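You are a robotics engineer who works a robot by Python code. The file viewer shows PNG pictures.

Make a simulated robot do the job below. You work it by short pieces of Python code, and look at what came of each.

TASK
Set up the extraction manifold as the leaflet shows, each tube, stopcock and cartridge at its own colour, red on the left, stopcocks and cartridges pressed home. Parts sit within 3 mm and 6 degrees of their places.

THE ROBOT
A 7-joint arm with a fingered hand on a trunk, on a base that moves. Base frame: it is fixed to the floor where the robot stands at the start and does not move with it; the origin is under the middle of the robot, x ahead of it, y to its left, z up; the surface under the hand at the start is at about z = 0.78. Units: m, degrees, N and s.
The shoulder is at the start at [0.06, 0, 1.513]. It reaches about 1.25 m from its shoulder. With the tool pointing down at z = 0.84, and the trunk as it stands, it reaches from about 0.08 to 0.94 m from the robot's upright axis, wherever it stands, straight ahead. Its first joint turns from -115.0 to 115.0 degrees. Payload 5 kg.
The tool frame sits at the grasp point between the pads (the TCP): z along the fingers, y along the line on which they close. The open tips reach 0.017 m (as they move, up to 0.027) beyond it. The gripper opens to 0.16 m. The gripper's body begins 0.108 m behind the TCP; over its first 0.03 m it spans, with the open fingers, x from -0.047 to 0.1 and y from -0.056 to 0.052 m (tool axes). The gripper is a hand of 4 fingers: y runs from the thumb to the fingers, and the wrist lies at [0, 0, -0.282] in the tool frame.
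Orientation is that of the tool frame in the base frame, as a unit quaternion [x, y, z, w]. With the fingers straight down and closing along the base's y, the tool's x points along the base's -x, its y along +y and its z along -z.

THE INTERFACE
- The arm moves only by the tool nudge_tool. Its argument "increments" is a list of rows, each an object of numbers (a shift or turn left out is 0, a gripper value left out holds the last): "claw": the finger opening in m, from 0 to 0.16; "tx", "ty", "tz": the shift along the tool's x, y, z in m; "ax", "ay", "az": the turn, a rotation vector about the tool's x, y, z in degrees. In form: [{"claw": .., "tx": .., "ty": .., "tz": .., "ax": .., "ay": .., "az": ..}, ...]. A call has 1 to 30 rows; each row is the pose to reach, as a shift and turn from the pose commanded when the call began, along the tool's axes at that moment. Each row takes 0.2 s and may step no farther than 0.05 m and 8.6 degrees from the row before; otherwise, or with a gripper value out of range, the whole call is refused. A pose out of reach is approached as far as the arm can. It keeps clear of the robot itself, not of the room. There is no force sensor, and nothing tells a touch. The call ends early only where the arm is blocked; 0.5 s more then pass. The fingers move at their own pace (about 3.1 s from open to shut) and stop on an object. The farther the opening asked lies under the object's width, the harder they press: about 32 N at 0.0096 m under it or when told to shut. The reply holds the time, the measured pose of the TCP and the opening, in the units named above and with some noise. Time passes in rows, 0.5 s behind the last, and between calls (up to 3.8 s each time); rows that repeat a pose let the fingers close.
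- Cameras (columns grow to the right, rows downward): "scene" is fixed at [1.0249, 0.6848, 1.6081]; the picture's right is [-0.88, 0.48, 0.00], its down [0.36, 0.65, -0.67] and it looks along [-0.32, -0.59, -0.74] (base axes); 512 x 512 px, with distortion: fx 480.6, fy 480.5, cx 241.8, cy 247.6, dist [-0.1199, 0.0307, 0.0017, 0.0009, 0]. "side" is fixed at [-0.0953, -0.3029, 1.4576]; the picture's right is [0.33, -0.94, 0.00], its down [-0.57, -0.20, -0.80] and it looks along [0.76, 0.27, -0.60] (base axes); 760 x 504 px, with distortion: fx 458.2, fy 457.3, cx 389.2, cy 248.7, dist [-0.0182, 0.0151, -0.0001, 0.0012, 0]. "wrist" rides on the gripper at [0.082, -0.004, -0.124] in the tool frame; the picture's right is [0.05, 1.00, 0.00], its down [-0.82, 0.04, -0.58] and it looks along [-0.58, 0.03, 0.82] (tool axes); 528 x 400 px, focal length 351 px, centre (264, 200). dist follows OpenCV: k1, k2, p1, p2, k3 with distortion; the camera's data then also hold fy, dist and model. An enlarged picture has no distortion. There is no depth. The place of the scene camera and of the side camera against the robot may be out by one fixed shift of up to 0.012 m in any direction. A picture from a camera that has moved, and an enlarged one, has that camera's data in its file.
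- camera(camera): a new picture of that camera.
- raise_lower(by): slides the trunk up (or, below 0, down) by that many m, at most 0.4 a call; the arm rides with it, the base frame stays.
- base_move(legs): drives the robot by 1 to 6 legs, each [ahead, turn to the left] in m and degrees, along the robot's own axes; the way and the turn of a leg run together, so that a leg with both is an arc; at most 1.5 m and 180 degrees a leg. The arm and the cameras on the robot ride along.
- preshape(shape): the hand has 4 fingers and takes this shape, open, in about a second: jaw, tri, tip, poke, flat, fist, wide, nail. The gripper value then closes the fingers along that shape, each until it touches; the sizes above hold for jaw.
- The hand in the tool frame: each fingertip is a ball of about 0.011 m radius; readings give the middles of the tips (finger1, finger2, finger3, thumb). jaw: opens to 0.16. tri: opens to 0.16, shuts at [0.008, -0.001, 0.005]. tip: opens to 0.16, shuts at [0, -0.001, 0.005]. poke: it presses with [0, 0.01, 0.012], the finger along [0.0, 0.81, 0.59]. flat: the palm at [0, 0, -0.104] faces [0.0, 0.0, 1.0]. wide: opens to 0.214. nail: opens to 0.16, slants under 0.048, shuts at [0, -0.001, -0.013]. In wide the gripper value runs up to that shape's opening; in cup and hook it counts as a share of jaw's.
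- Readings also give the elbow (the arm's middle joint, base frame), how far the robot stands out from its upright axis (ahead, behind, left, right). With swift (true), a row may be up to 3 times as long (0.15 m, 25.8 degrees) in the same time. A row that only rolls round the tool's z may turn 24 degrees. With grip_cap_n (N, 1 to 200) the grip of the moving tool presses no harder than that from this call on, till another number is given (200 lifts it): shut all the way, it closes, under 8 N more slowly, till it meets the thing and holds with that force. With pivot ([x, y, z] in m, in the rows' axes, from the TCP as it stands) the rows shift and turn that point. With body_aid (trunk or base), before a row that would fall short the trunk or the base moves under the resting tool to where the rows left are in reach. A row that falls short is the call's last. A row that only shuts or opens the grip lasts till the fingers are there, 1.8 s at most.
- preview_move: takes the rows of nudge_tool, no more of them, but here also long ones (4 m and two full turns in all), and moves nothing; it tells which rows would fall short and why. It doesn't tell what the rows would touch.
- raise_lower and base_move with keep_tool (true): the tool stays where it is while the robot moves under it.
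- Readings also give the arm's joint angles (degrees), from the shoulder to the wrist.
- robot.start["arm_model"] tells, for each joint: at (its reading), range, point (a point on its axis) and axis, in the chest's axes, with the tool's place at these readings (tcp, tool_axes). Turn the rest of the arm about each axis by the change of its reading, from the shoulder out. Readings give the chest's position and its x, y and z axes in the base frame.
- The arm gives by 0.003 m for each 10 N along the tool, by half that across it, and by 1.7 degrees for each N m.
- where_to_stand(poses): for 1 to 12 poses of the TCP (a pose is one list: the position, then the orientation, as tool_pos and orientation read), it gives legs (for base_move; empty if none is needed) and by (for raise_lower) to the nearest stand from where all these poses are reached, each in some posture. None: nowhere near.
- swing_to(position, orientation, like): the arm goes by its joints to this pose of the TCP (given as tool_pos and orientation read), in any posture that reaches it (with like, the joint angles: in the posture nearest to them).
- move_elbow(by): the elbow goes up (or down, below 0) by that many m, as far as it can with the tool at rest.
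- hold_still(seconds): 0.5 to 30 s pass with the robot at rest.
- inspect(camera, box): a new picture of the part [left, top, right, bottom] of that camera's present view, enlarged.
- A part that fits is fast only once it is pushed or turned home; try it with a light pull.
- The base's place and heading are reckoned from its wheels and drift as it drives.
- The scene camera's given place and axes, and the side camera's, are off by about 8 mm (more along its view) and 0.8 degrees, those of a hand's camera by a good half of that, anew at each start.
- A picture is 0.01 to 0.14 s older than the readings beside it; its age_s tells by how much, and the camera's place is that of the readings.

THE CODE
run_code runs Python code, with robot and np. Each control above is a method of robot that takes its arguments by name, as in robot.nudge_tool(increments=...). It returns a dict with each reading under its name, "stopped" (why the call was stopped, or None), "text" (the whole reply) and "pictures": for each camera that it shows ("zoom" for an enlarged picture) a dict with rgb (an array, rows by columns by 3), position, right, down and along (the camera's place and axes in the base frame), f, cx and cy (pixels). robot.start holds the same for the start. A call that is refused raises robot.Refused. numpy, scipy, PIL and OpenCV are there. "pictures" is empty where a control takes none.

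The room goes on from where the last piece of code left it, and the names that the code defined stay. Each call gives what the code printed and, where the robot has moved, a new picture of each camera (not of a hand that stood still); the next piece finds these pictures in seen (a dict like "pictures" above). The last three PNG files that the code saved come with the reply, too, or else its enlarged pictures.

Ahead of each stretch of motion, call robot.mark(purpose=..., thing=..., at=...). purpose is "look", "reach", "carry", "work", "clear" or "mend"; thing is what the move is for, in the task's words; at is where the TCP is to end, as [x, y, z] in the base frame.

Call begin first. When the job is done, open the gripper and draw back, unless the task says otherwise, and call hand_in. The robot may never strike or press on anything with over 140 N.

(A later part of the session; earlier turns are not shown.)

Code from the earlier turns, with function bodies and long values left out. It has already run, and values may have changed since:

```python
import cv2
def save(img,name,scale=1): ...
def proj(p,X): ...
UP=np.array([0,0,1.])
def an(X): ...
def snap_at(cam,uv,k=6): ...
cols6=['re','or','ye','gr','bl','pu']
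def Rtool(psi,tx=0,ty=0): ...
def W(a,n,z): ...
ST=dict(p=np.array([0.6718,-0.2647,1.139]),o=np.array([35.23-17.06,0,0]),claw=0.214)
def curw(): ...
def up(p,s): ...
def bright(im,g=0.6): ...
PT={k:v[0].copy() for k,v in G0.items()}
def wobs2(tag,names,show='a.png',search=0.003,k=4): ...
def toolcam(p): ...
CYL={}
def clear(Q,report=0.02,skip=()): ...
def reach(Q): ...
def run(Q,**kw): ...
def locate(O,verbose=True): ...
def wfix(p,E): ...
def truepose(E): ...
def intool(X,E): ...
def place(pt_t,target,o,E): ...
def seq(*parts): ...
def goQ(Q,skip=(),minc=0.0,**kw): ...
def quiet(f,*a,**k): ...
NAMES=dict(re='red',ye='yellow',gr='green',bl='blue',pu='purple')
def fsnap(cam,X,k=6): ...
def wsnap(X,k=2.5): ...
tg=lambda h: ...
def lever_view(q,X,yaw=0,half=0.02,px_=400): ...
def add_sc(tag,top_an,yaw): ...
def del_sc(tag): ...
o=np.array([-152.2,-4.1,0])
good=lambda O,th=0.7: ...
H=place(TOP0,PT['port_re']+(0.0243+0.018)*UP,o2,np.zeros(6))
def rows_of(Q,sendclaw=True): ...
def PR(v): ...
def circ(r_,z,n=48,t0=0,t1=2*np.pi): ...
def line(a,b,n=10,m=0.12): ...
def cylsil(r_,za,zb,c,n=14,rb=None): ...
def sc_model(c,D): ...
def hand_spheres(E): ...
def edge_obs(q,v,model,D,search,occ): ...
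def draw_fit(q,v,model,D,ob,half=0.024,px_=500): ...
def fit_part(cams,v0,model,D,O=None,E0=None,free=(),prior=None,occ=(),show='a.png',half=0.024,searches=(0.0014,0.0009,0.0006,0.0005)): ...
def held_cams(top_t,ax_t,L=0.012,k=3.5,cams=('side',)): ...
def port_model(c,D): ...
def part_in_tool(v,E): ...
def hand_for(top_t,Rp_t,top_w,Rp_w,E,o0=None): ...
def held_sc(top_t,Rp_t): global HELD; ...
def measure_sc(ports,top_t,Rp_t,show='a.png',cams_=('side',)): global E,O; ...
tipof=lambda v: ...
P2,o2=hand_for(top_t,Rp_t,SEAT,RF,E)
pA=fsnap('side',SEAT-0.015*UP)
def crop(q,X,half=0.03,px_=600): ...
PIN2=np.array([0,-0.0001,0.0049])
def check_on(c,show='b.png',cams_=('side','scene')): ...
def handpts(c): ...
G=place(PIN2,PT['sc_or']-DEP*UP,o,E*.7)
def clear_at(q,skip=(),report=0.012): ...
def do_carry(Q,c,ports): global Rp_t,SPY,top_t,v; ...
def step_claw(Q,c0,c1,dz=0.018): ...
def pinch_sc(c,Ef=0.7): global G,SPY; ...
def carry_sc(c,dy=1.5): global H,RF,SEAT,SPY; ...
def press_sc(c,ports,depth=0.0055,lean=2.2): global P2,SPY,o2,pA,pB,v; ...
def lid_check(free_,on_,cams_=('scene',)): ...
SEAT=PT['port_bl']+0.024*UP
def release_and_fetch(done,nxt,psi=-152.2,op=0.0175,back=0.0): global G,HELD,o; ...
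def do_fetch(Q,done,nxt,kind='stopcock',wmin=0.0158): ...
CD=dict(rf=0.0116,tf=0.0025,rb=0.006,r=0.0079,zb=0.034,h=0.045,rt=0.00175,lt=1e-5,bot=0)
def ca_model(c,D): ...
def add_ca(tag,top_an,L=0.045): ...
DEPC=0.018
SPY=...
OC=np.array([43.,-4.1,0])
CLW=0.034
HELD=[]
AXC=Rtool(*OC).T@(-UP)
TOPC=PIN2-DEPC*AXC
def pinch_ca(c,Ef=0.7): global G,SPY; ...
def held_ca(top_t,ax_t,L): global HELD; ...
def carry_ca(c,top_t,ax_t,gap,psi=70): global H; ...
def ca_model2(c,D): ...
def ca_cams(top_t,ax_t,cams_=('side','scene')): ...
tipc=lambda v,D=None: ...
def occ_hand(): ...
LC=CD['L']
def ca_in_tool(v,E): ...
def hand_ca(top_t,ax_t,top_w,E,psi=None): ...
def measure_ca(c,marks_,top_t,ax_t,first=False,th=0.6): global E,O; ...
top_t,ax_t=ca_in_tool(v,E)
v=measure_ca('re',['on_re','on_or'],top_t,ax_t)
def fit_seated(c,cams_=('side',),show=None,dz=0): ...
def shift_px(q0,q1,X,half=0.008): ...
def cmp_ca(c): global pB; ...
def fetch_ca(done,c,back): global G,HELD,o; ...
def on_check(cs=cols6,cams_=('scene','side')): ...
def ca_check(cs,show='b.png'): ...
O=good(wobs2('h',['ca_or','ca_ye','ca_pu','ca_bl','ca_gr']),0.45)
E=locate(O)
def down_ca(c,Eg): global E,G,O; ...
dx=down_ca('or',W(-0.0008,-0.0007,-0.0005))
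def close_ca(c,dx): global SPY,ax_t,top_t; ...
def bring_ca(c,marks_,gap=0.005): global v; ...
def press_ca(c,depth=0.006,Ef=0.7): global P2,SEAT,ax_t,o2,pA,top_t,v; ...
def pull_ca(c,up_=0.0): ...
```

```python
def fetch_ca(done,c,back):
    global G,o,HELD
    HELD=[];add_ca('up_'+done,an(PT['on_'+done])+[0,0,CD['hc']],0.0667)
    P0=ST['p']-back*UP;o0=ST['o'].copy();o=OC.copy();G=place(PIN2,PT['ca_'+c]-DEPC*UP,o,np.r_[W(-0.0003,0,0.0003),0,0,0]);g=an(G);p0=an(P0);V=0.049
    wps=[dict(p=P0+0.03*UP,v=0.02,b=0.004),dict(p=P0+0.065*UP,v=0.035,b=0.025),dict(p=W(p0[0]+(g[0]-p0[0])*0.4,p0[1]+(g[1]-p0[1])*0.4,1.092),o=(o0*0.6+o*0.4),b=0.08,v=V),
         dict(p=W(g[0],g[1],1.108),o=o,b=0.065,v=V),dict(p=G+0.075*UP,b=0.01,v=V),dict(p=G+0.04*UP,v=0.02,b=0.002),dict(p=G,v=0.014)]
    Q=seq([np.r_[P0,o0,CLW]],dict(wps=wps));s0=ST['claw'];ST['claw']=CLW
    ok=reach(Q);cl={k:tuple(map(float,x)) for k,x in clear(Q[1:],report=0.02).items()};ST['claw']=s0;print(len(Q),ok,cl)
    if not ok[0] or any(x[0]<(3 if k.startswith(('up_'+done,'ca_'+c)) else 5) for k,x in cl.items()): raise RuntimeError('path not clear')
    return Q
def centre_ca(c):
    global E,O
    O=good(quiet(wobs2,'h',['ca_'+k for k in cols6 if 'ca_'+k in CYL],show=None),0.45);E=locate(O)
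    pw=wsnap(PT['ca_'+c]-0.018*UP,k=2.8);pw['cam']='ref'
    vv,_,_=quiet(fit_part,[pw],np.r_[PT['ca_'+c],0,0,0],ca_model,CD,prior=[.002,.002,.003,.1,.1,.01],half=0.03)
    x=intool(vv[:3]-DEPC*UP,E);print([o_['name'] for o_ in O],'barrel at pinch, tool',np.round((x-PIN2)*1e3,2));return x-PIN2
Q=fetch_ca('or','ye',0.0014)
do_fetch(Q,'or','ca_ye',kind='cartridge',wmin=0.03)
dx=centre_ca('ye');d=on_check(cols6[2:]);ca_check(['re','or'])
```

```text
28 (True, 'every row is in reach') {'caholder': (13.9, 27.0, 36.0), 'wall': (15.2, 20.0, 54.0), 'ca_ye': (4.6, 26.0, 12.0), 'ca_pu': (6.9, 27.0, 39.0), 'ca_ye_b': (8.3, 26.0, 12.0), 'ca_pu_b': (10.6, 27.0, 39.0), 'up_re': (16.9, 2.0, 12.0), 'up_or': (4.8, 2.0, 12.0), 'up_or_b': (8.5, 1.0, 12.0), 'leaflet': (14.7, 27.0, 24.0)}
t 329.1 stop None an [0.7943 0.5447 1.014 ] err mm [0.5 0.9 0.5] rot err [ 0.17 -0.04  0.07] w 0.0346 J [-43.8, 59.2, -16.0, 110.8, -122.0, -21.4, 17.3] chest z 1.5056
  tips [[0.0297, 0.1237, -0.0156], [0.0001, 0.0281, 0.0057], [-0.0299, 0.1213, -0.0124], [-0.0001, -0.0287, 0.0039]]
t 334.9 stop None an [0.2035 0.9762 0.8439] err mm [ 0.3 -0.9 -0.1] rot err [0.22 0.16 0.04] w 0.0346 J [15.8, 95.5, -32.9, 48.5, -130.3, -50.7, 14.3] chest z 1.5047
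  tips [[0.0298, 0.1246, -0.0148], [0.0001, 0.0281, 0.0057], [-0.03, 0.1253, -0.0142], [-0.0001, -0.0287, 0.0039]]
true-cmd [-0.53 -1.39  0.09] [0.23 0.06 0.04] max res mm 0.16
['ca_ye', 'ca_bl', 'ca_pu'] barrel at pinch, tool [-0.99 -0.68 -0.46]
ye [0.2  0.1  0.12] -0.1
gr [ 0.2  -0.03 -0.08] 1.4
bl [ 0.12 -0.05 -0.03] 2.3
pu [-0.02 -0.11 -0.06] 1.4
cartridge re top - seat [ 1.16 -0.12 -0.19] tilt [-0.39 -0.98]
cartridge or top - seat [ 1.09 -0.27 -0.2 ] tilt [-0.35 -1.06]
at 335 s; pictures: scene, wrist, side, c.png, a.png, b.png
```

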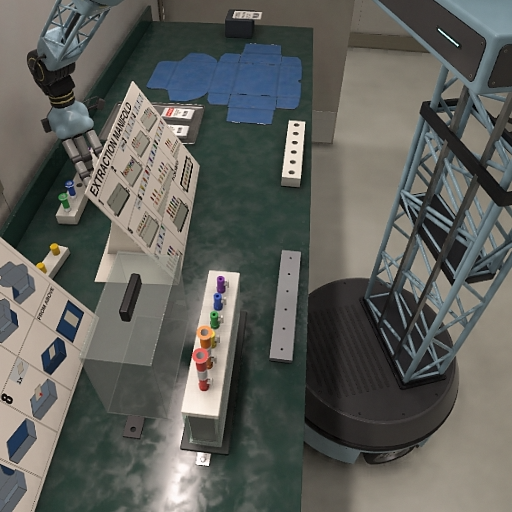

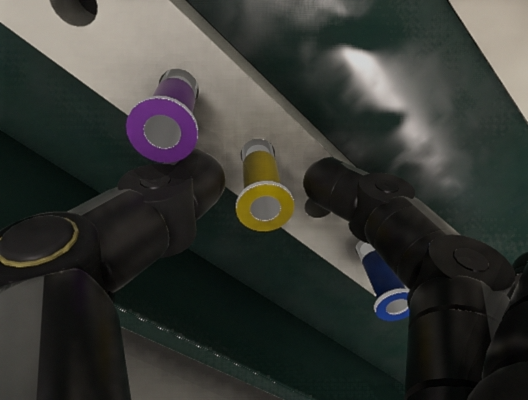

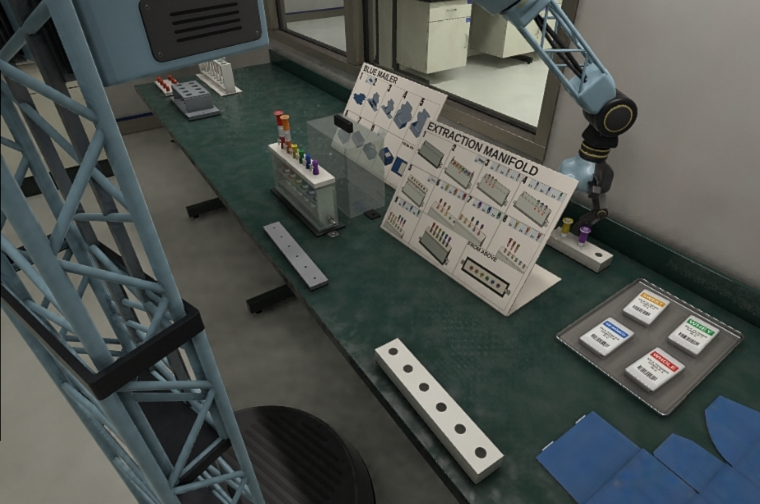

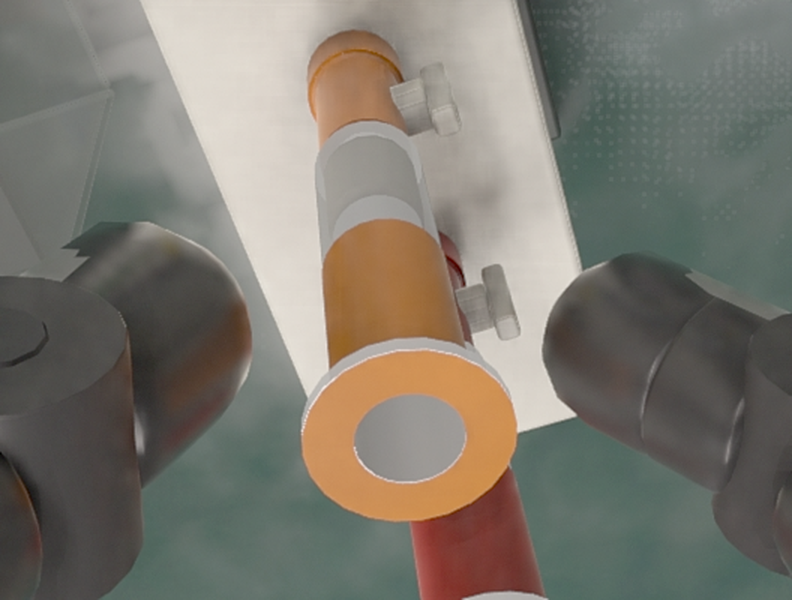

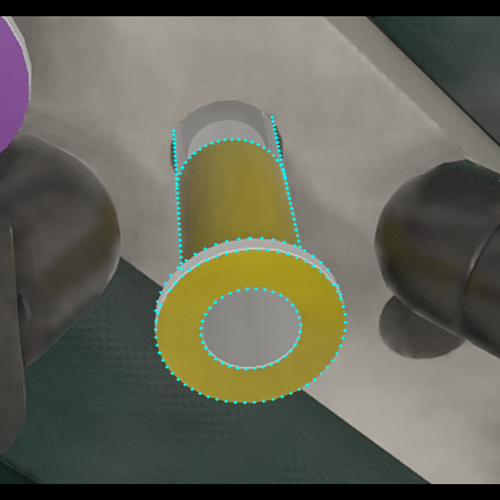

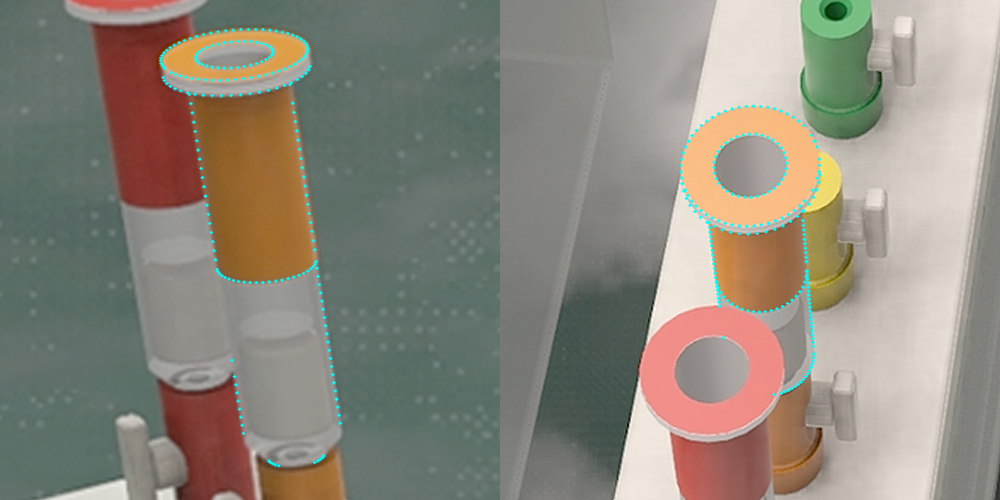

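```python
close_ca('ye',dx);bring_ca('ye',['on_gr'])
```

```text
2 rows; every row is in reach ; {'caholder': (14.1, 1.0, 36.0), 'wall': (14.1, 1.0, 54.0), 'ca_ye': (2.4, 2.0, 38.0), 'ca_bl': (11.8, 2.0, 4.0), 'ca_pu': (7.1, 1.0, 40.0), 'ca_bl_b': (15.3, 2.0, 4.0), 'ca_pu_b': (10.8, 1.0, 40.0), 'leaflet': (15.0, 1.0, 24.0)}
t 337.0 stop None an [0.2047 0.9781 0.8448] err mm [ 1.2 -0.1  0.6] rot err [0.22 0.16 0.04] w 0.0124 J [15.8, 95.6, -33.0, 48.2, -130.4, -50.8, 14.4] chest z 1.5047
  tips [[0.0293, 0.1049, 0.0006], [-0.0003, 0.015, 0.0057], [-0.0297, 0.1119, -0.0052], [0.0002, -0.018, 0.0043]]
top in tool [  0.68   0.58 -14.29] tilt [0.32 0.59]
26
26 rows; every row is in reach ; {'wall': (14.1, 1.0, 54.0), 'ca_bl': (12.4, 1.0, 3.0), 'ca_pu': (7.9, 1.0, 40.0), 'on_ye': (5.2, 26.0, 61.0), 'on_ye_lv': (13.4, 26.0, 61.0), 'on_ye_hub': (13.8, 26.0, 61.0), 'ca_bl_b': (16.0, 1.0, 4.0), 'ca_pu_b': (11.6, 1.0, 40.0), 'up_or': (13.0, 25.0, 12.0), 'up_or_b': (16.7, 25.0, 12.0)}
t 342.7 stop None an [0.7582 0.5428 1.0223] err mm [ 0.7 -0.8 -1.4] rot err [ 0.19  0.1  -0.18] w 0.0117 J [-41.5, 57.3, -15.6, 114.7, -120.7, -19.9, 13.2] chest z 1.5075
  tips [[0.03, 0.1019, 0.0019], [0.0004, 0.0137, 0.006], [-0.0292, 0.0951, 0.0041], [0.0, -0.0176, 0.0023]]
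true-cmd [ 0.43 -0.01  0.2 ] [ 0.12 -0.08 -0.06] max res mm 0.03
pts [208, 219, 156] med res 0.34 top [0.7581 0.5438 1.0386] tilt a,n / yaw [0.22 0.03 0.  ] {}
['on_gr'] E [0.49 0.1  0.82] top in tool [ -0.06   0.97 -14.01] tip - hole [ 1.9  -0.27  5.57]
at 343 s; pictures: scene, wrist, side, b.png, a.png
```

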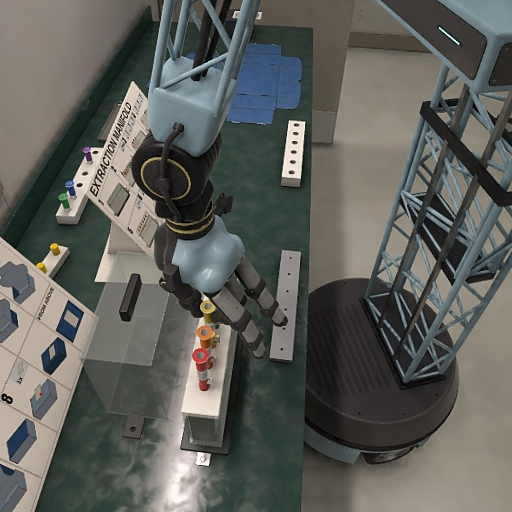

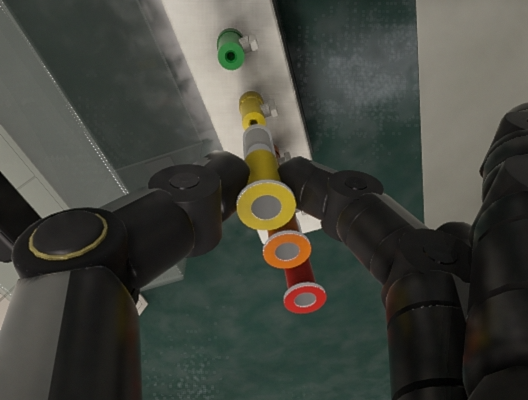

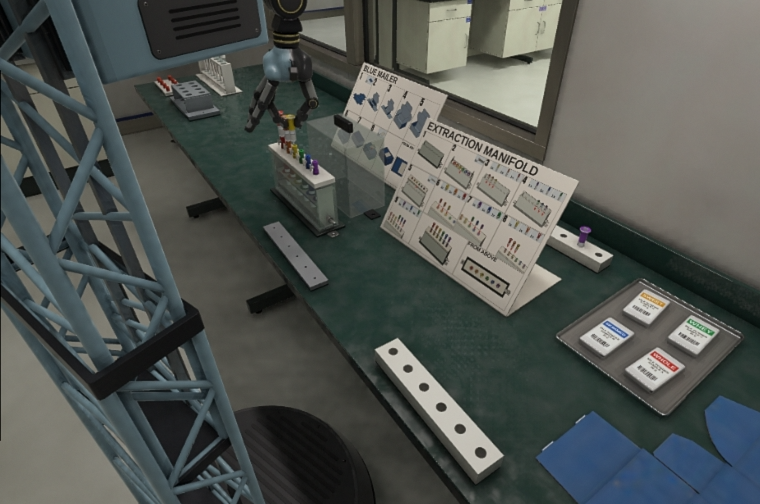

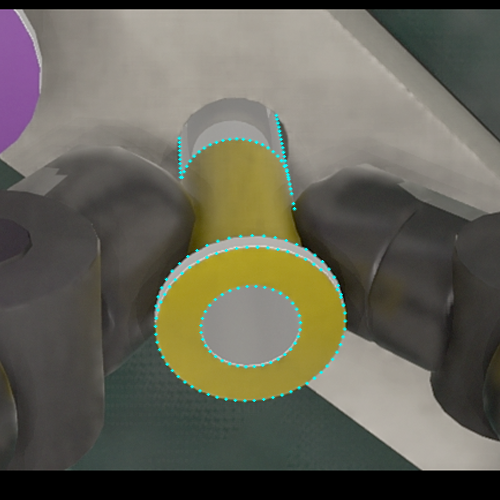

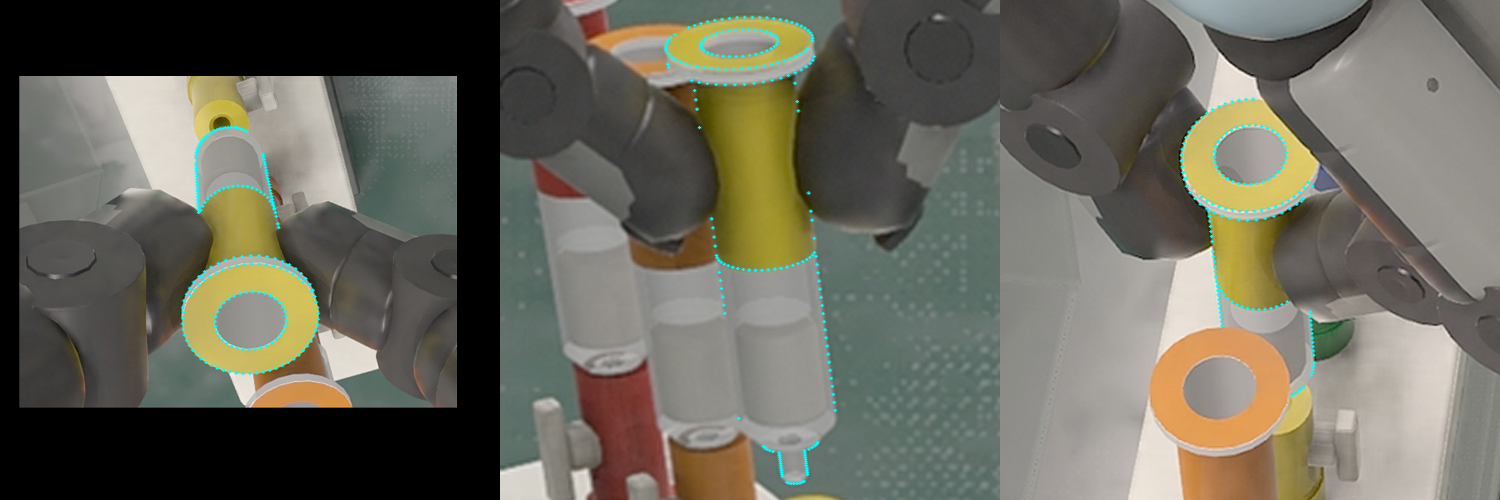

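```python
press_ca('ye',Ef=0.35);pull_ca('ye',0.0013)
```

```text
move [ -1.35   0.04 -11.59] [70.   -3.92  0.02]
{}
t 344.2 stop None an [0.7578 0.5439 1.0101] err mm [1.5 0.2 3.9] rot err [ 0.2   0.19 -0.19] w 0.0123 J [-40.4, 58.7, -14.3, 114.1, -119.5, -18.7, 11.7] chest z 1.5076
  tips [[0.03, 0.1019, 0.0019], [0.0005, 0.0138, 0.0043], [-0.0292, 0.0951, 0.0041], [0.0, -0.0176, 0.0023]]
pressed: top - seat [ 1.3  -0.26 -0.2 ] [-0.34 -0.99]
t 345.0 stop None an [0.7561 0.5434 1.013 ] err mm [-0.2 -0.3 -0.5] rot err [ 0.36  0.17 -0.19] w 0.0121 J [-40.6, 58.4, -14.5, 114.4, -119.5, -18.9, 11.7] chest z 1.5073
  tips [[0.03, 0.1019, 0.0019], [-0.0001, 0.0146, 0.0062], [-0.0292, 0.0951, 0.0041], [0.0, -0.0176, 0.0023]]
rise: band [-0.    0.63] stopcock [-0.24  0.49] port [-0.19  0.39]
at 345 s; pictures: scene, wrist, side, a.png, b.png
```

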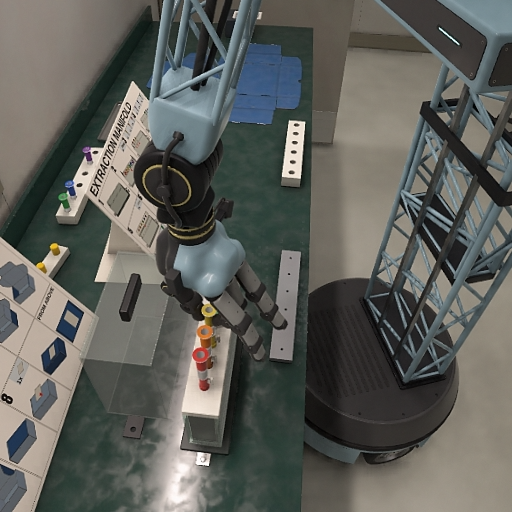

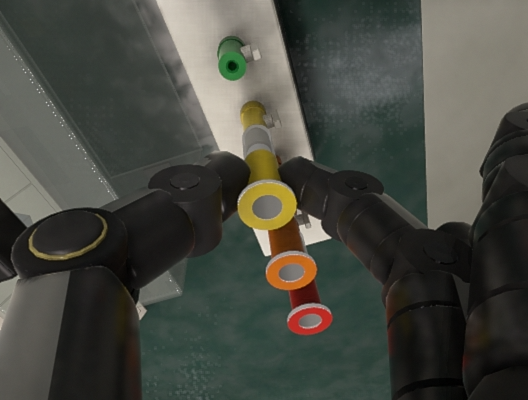

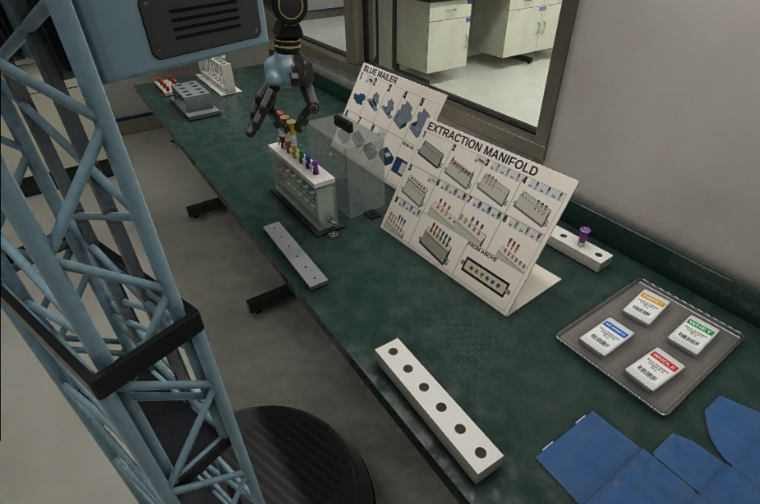

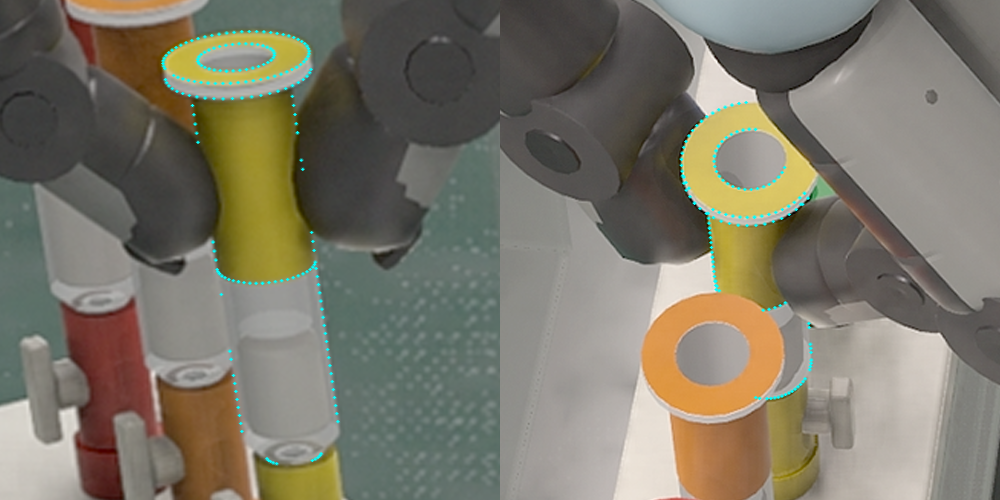

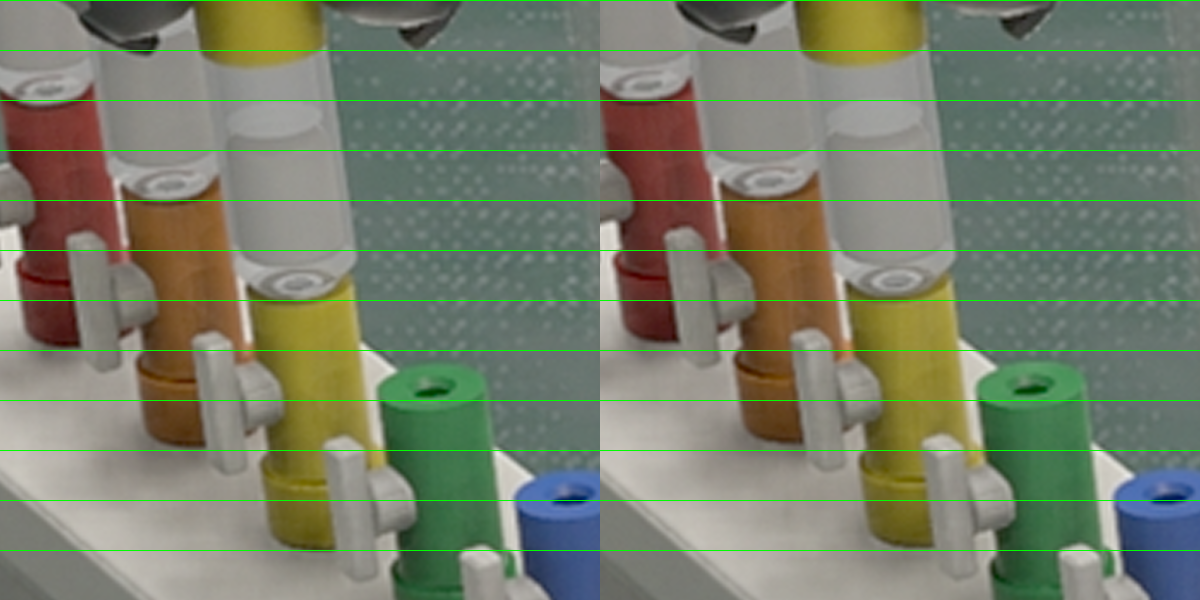

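```python
q=fsnap('side',W(0.42,1.08,1.03),k=2.2);im=bright(up(q,1.5),.7).copy()
for a_ in(0.25,0.35,0.45,0.55):
    for z_ in(0.88,0.95,1.05,1.15):
        uv=(proj(q,W(a_,1.085,z_))[0]+.5)*1.5-.5;cv2.circle(im,(int(uv[0]),int(uv[1])),3,(0,255,0),-1);cv2.putText(im,'%.2f,%.2f'%(a_,z_),(int(uv[0])+4,int(uv[1])),0,0.42,(255,255,0))
save(im,'a.png')
q=fsnap('scene',W(0.42,1.08,1.0),k=1.7);im=bright(up(q,2),.7).copy()
for a_ in(0.25,0.35,0.45,0.55):
    for z_ in(0.88,0.95,1.05,1.15):
        uv=(proj(q,W(a_,1.085,z_))[0]+.5)*2-.5;cv2.circle(im,(int(uv[0]),int(uv[1])),3,(0,255,0),-1);cv2.putText(im,'%.2f,%.2f'%(a_,z_),(int(uv[0])+4,int(uv[1])),0,0.42,(255,255,0))
save(im,'b.png')
```

```text
at 345 s; pictures: a.png, b.png
```

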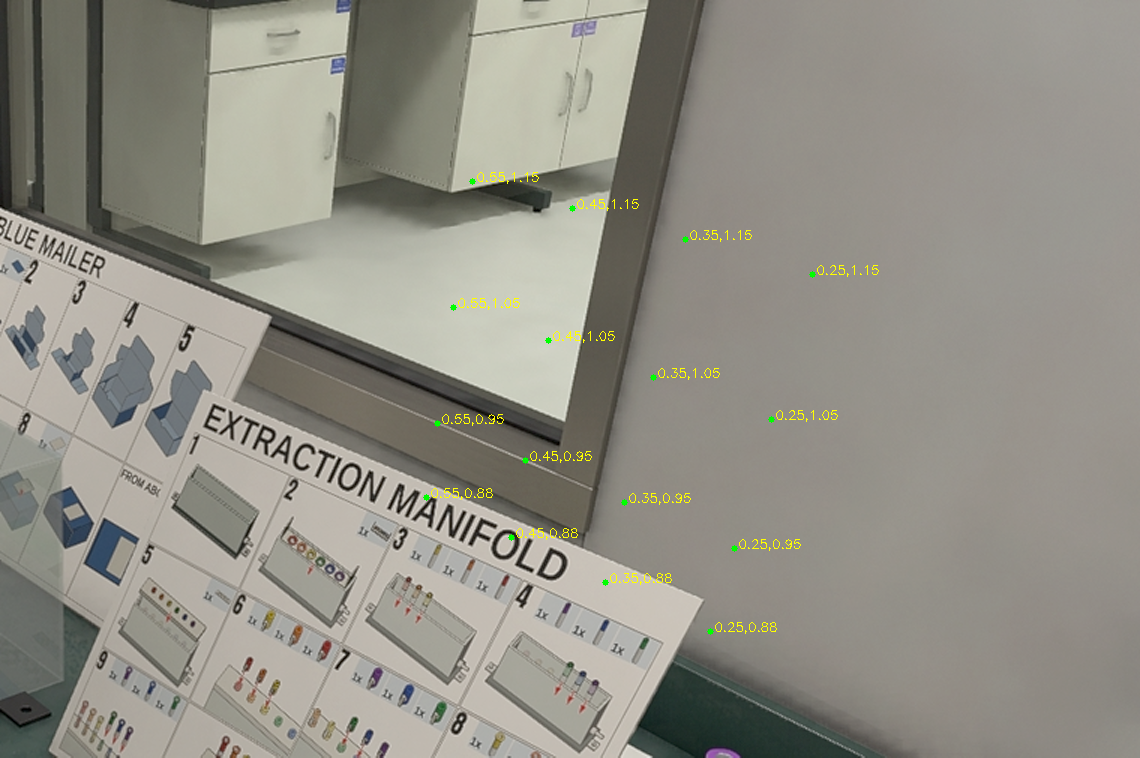

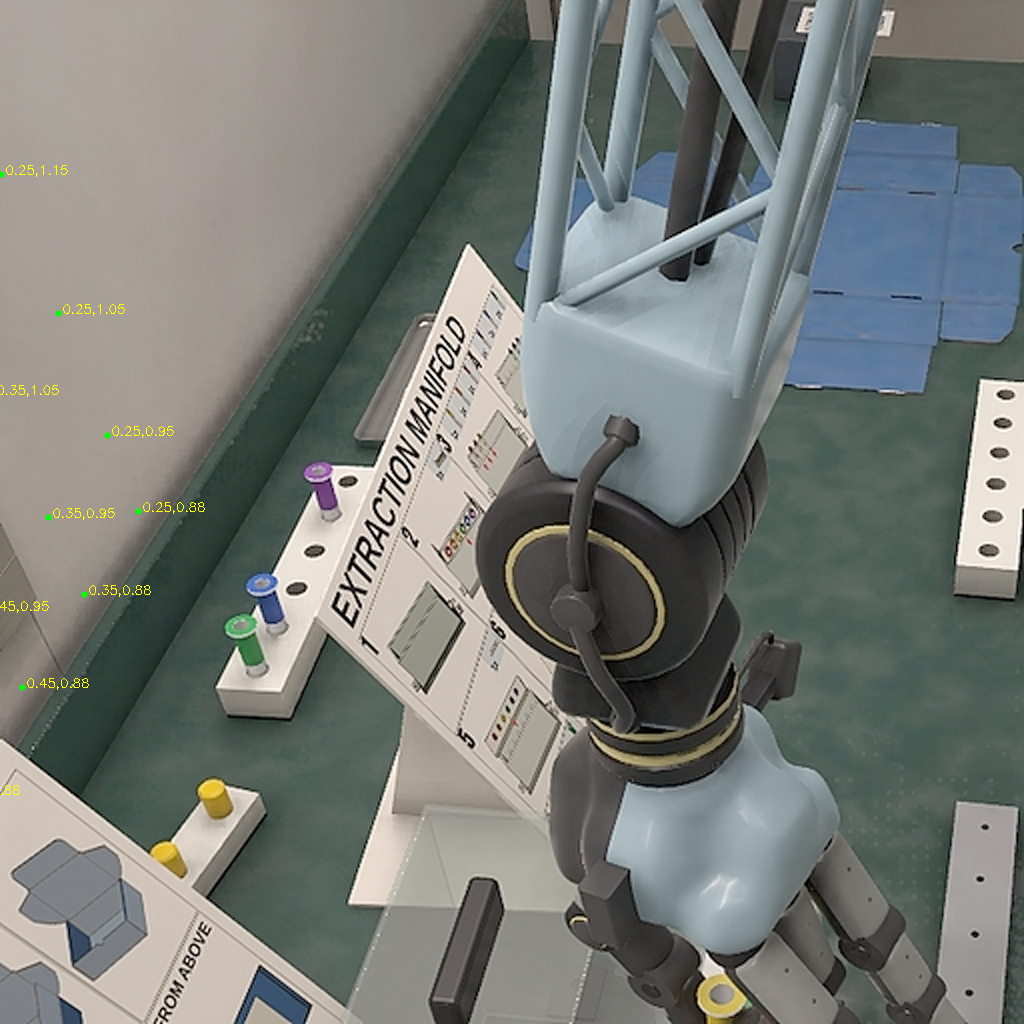

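```python
Q=fetch_ca('ye','gr',0.0009)
do_fetch(Q,'ye','ca_gr',kind='cartridge',wmin=0.03)
dx=centre_ca('gr');d=on_check(cols6[3:]);ca_check(['re','or','ye'])
```

```text
25 (True, 'every row is in reach') {'caholder': (14.0, 24.0, 36.0), 'wall': (18.8, 17.0, 54.0), 'ca_gr': (4.6, 23.0, 12.0), 'ca_bl': (6.9, 24.0, 39.0), 'ca_gr_b': (8.3, 23.0, 12.0), 'ca_bl_b': (10.6, 24.0, 39.0), 'up_or': (16.7, 2.0, 12.0), 'up_ye': (4.8, 2.0, 12.0), 'up_ye_b': (8.5, 1.0, 12.0), 'leaflet': (19.3, 24.0, 24.0)}
t 346.9 stop None an [0.7563 0.5434 1.013 ] err mm [ 0.1 -0.2  0.4] rot err [ 0.36  0.17 -0.19] w 0.035 J [-40.6, 58.4, -14.5, 114.4, -119.5, -18.9, 11.8] chest z 1.5075
  tips [[0.0295, 0.1202, -0.0109], [0.0, 0.0263, 0.0053], [-0.0303, 0.122, -0.0123], [0.0002, -0.0292, 0.0035]]
t 352.2 stop None an [0.3466 0.9734 0.8442] err mm [-0.7 -0.   0.1] rot err [-0.01  0.05 -0.2 ] w 0.0351 J [4.7, 93.4, -31.6, 54.5, -128.2, -47.3, 20.6] chest z 1.5073
  tips [[0.0301, 0.125, -0.0155], [0.0, 0.0263, 0.0053], [-0.0303, 0.122, -0.0123], [0.0002, -0.0292, 0.0035]]
true-cmd [-0.85 -0.28  1.01] [ 0.02  0.16 -0.13] max res mm 0.04
['ca_gr', 'ca_bl'] barrel at pinch, tool [-0.35  0.1   0.47]
gr [ 0.16 -0.41 -0.12] 0.9
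bl [-0.04 -0.43 -0.04] 1.9
pu [-0.11 -0.44 -0.08] 1.3
cartridge re top - seat [ 0.92 -0.62 -0.18] tilt [-0.39 -0.85]
cartridge or top - seat [ 0.72 -0.69 -0.21] tilt [-0.25 -0.7 ]
cartridge ye top - seat [ 0.16 -0.8  -0.22] tilt [-0.51 -0.11]
at 352 s; pictures: scene, wrist, side, c.png, a.png, b.png
```

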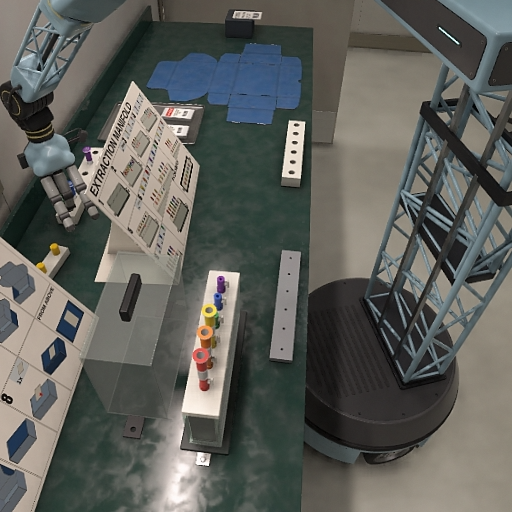

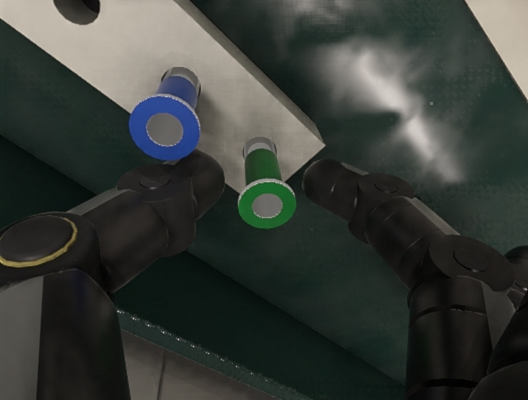

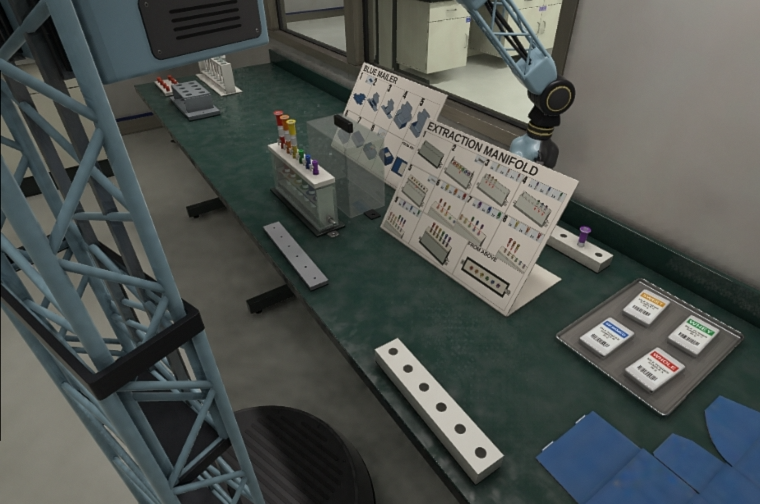

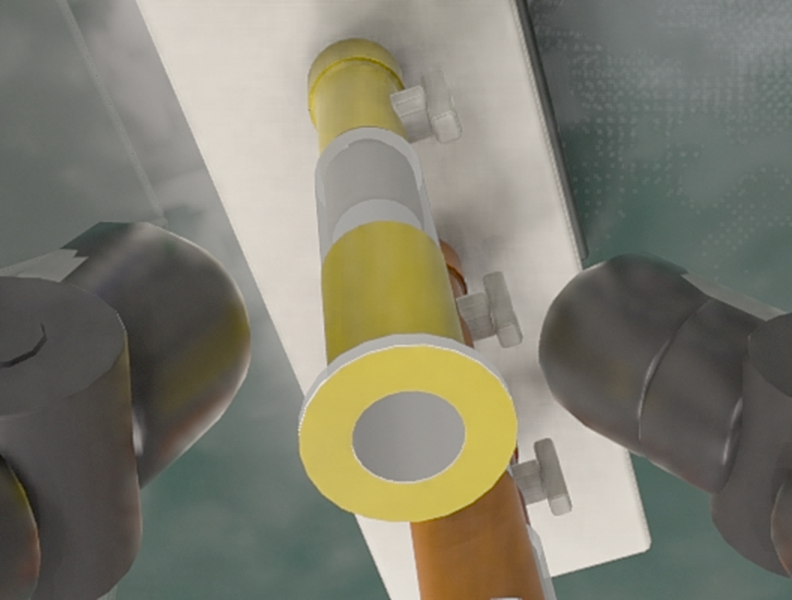

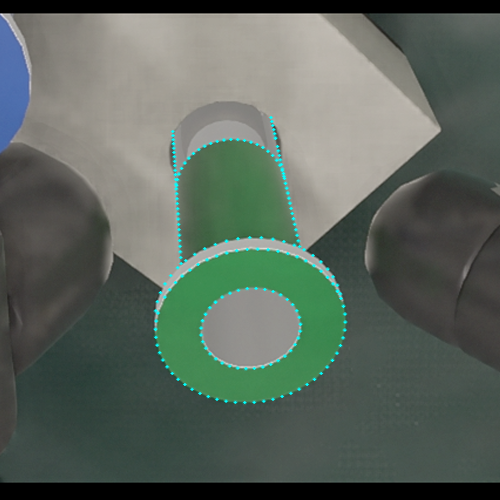

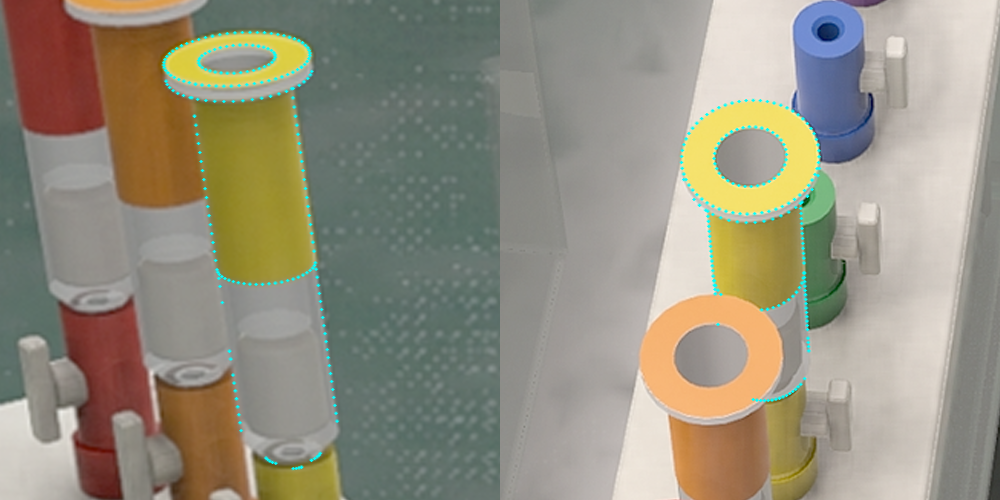

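```python
for c in cols6: PT['on_'+c]=PT['on_'+c]+W(0,-0.00043,0)
close_ca('gr',dx);bring_ca('gr',['on_bl'])
```

```text
1 rows; every row is in reach ; {'caholder': (14.4, 1.0, 36.0), 'wall': (18.8, 1.0, 54.0), 'pegs': (17.7, 1.0, 0.0), 'ca_gr': (2.0, 1.0, 38.0), 'ca_bl': (6.5, 1.0, 40.0), 'ca_bl_b': (10.2, 1.0, 40.0), 'leaflet': (19.3, 1.0, 24.0)}
t 354.3 stop None an [0.3466 0.9735 0.8447] err mm [-0.8  0.   0.6] rot err [-0.03  0.22 -0.2 ] w 0.0133 J [4.7, 93.3, -31.5, 54.7, -128.1, -47.2, 20.5] chest z 1.5072
  tips [[0.0304, 0.1087, -0.0022], [0.0006, 0.015, 0.0064], [-0.0292, 0.1084, -0.002], [-0.0004, -0.0183, 0.0027]]
top in tool [ -0.54   0.15 -12.65] tilt [0.82 0.78]
24
24 rows; every row is in reach ; {'wall': (18.8, 1.0, 54.0), 'pegs': (19.0, 1.0, 0.0), 'ca_bl': (7.0, 1.0, 40.0), 'on_gr': (5.2, 24.0, 61.0), 'on_gr_lv': (13.2, 24.0, 61.0), 'on_gr_hub': (13.7, 24.0, 61.0), 'ca_bl_b': (10.6, 1.0, 40.0), 'up_ye': (14.2, 23.0, 12.0), 'up_ye_b': (17.9, 23.0, 12.0)}
t 359.7 stop None an [0.7181 0.5423 1.0266] err mm [-0.4  0.   1. ] rot err [ 0.08 -0.13 -0.07] w 0.0121 J [-36.3, 55.5, -12.4, 119.1, -118.3, -15.9, 6.4] chest z 1.5043
  tips [[0.0302, 0.0951, 0.005], [0.0, 0.0141, 0.005], [-0.0296, 0.0936, 0.0056], [-0.0003, -0.0174, 0.0024]]
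true-cmd [-0.24 -0.72 -0.12] [-0.02 -0.08 -0.15] max res mm 0.03
pts [202, 217, 187] med res 0.33 top [0.7198 0.5431 1.0382] tilt a,n / yaw [ 0.38 -0.99 -0.  ] {}
['on_bl'] E [-0.21 -0.29 -0.16] top in tool [ -1.74   0.45 -12.8 ] tip - hole [ 0.27 -0.56  5.02]
at 360 s; pictures: scene, wrist, side, b.png, a.png
```

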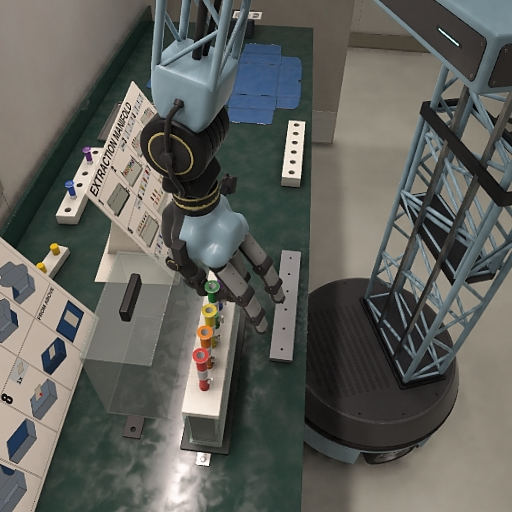

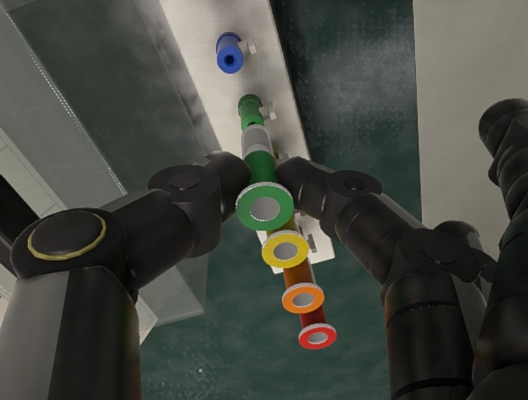

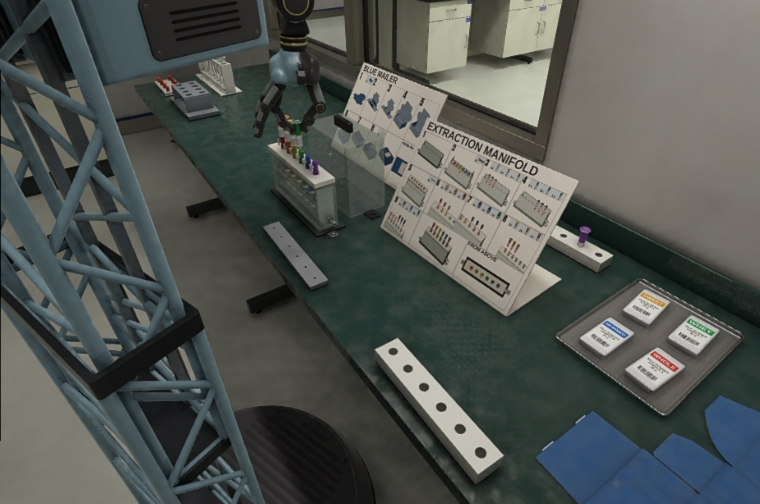

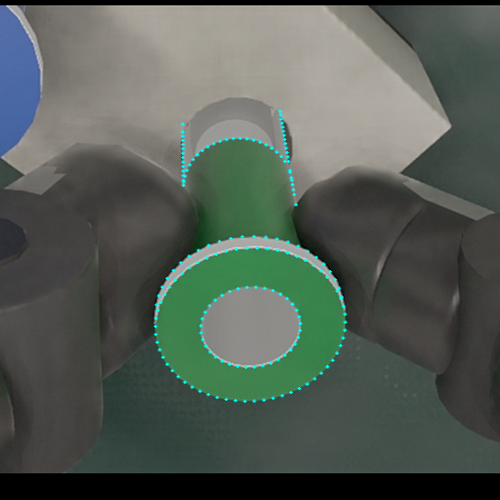

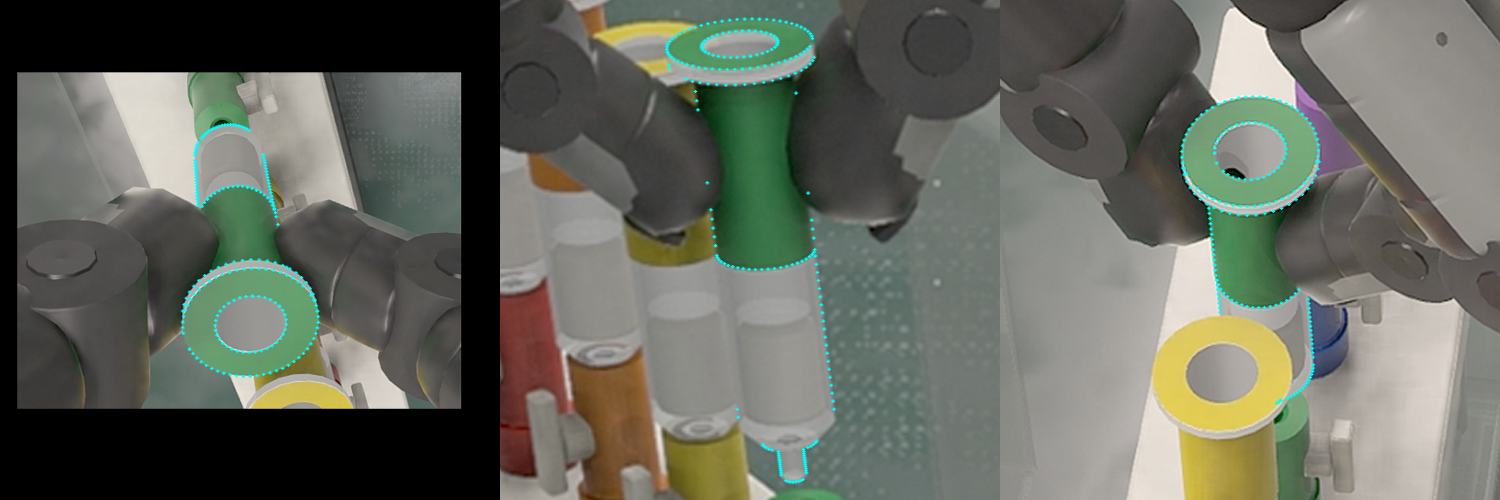

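```python
press_ca('gr',Ef=0.7);pull_ca('gr',0.0013)
```

```text
move [ -1.29   0.04 -11.64] [70.   -4.17 -1.  ]
{}
t 361.2 stop None an [0.7166 0.5444 1.0123] err mm [-0.6  2.1  4.4] rot err [ 0.28  0.14 -0.18] w 0.0131 J [-32.5, 56.7, -8.7, 118.8, -116.0, -13.1, 2.5] chest z 1.5054
  tips [[0.0302, 0.0951, 0.005], [0.0, 0.0141, 0.005], [-0.0296, 0.0936, 0.0056], [-0.0003, -0.0174, 0.0024]]
pressed: top - seat [ 0.35  0.46 -0.37] [ 0.29 -0.22]
t 362.1 stop None an [0.7163 0.5431 1.0146] err mm [-0.9  0.8 -0.6] rot err [-0.15 -0.05 -0.19] w 0.0125 J [-32.6, 56.2, -8.7, 119.2, -115.8, -12.6, 2.3] chest z 1.5056
  tips [[0.0302, 0.0951, 0.005], [0.0006, 0.0136, 0.0058], [-0.0296, 0.0936, 0.0056], [-0.0003, -0.0174, 0.0024]]
rise: band [0.77 1.44] stopcock [1.51 1.2 ] port [1.59 1.27]
at 362 s; pictures: scene, wrist, side, a.png, b.png
```

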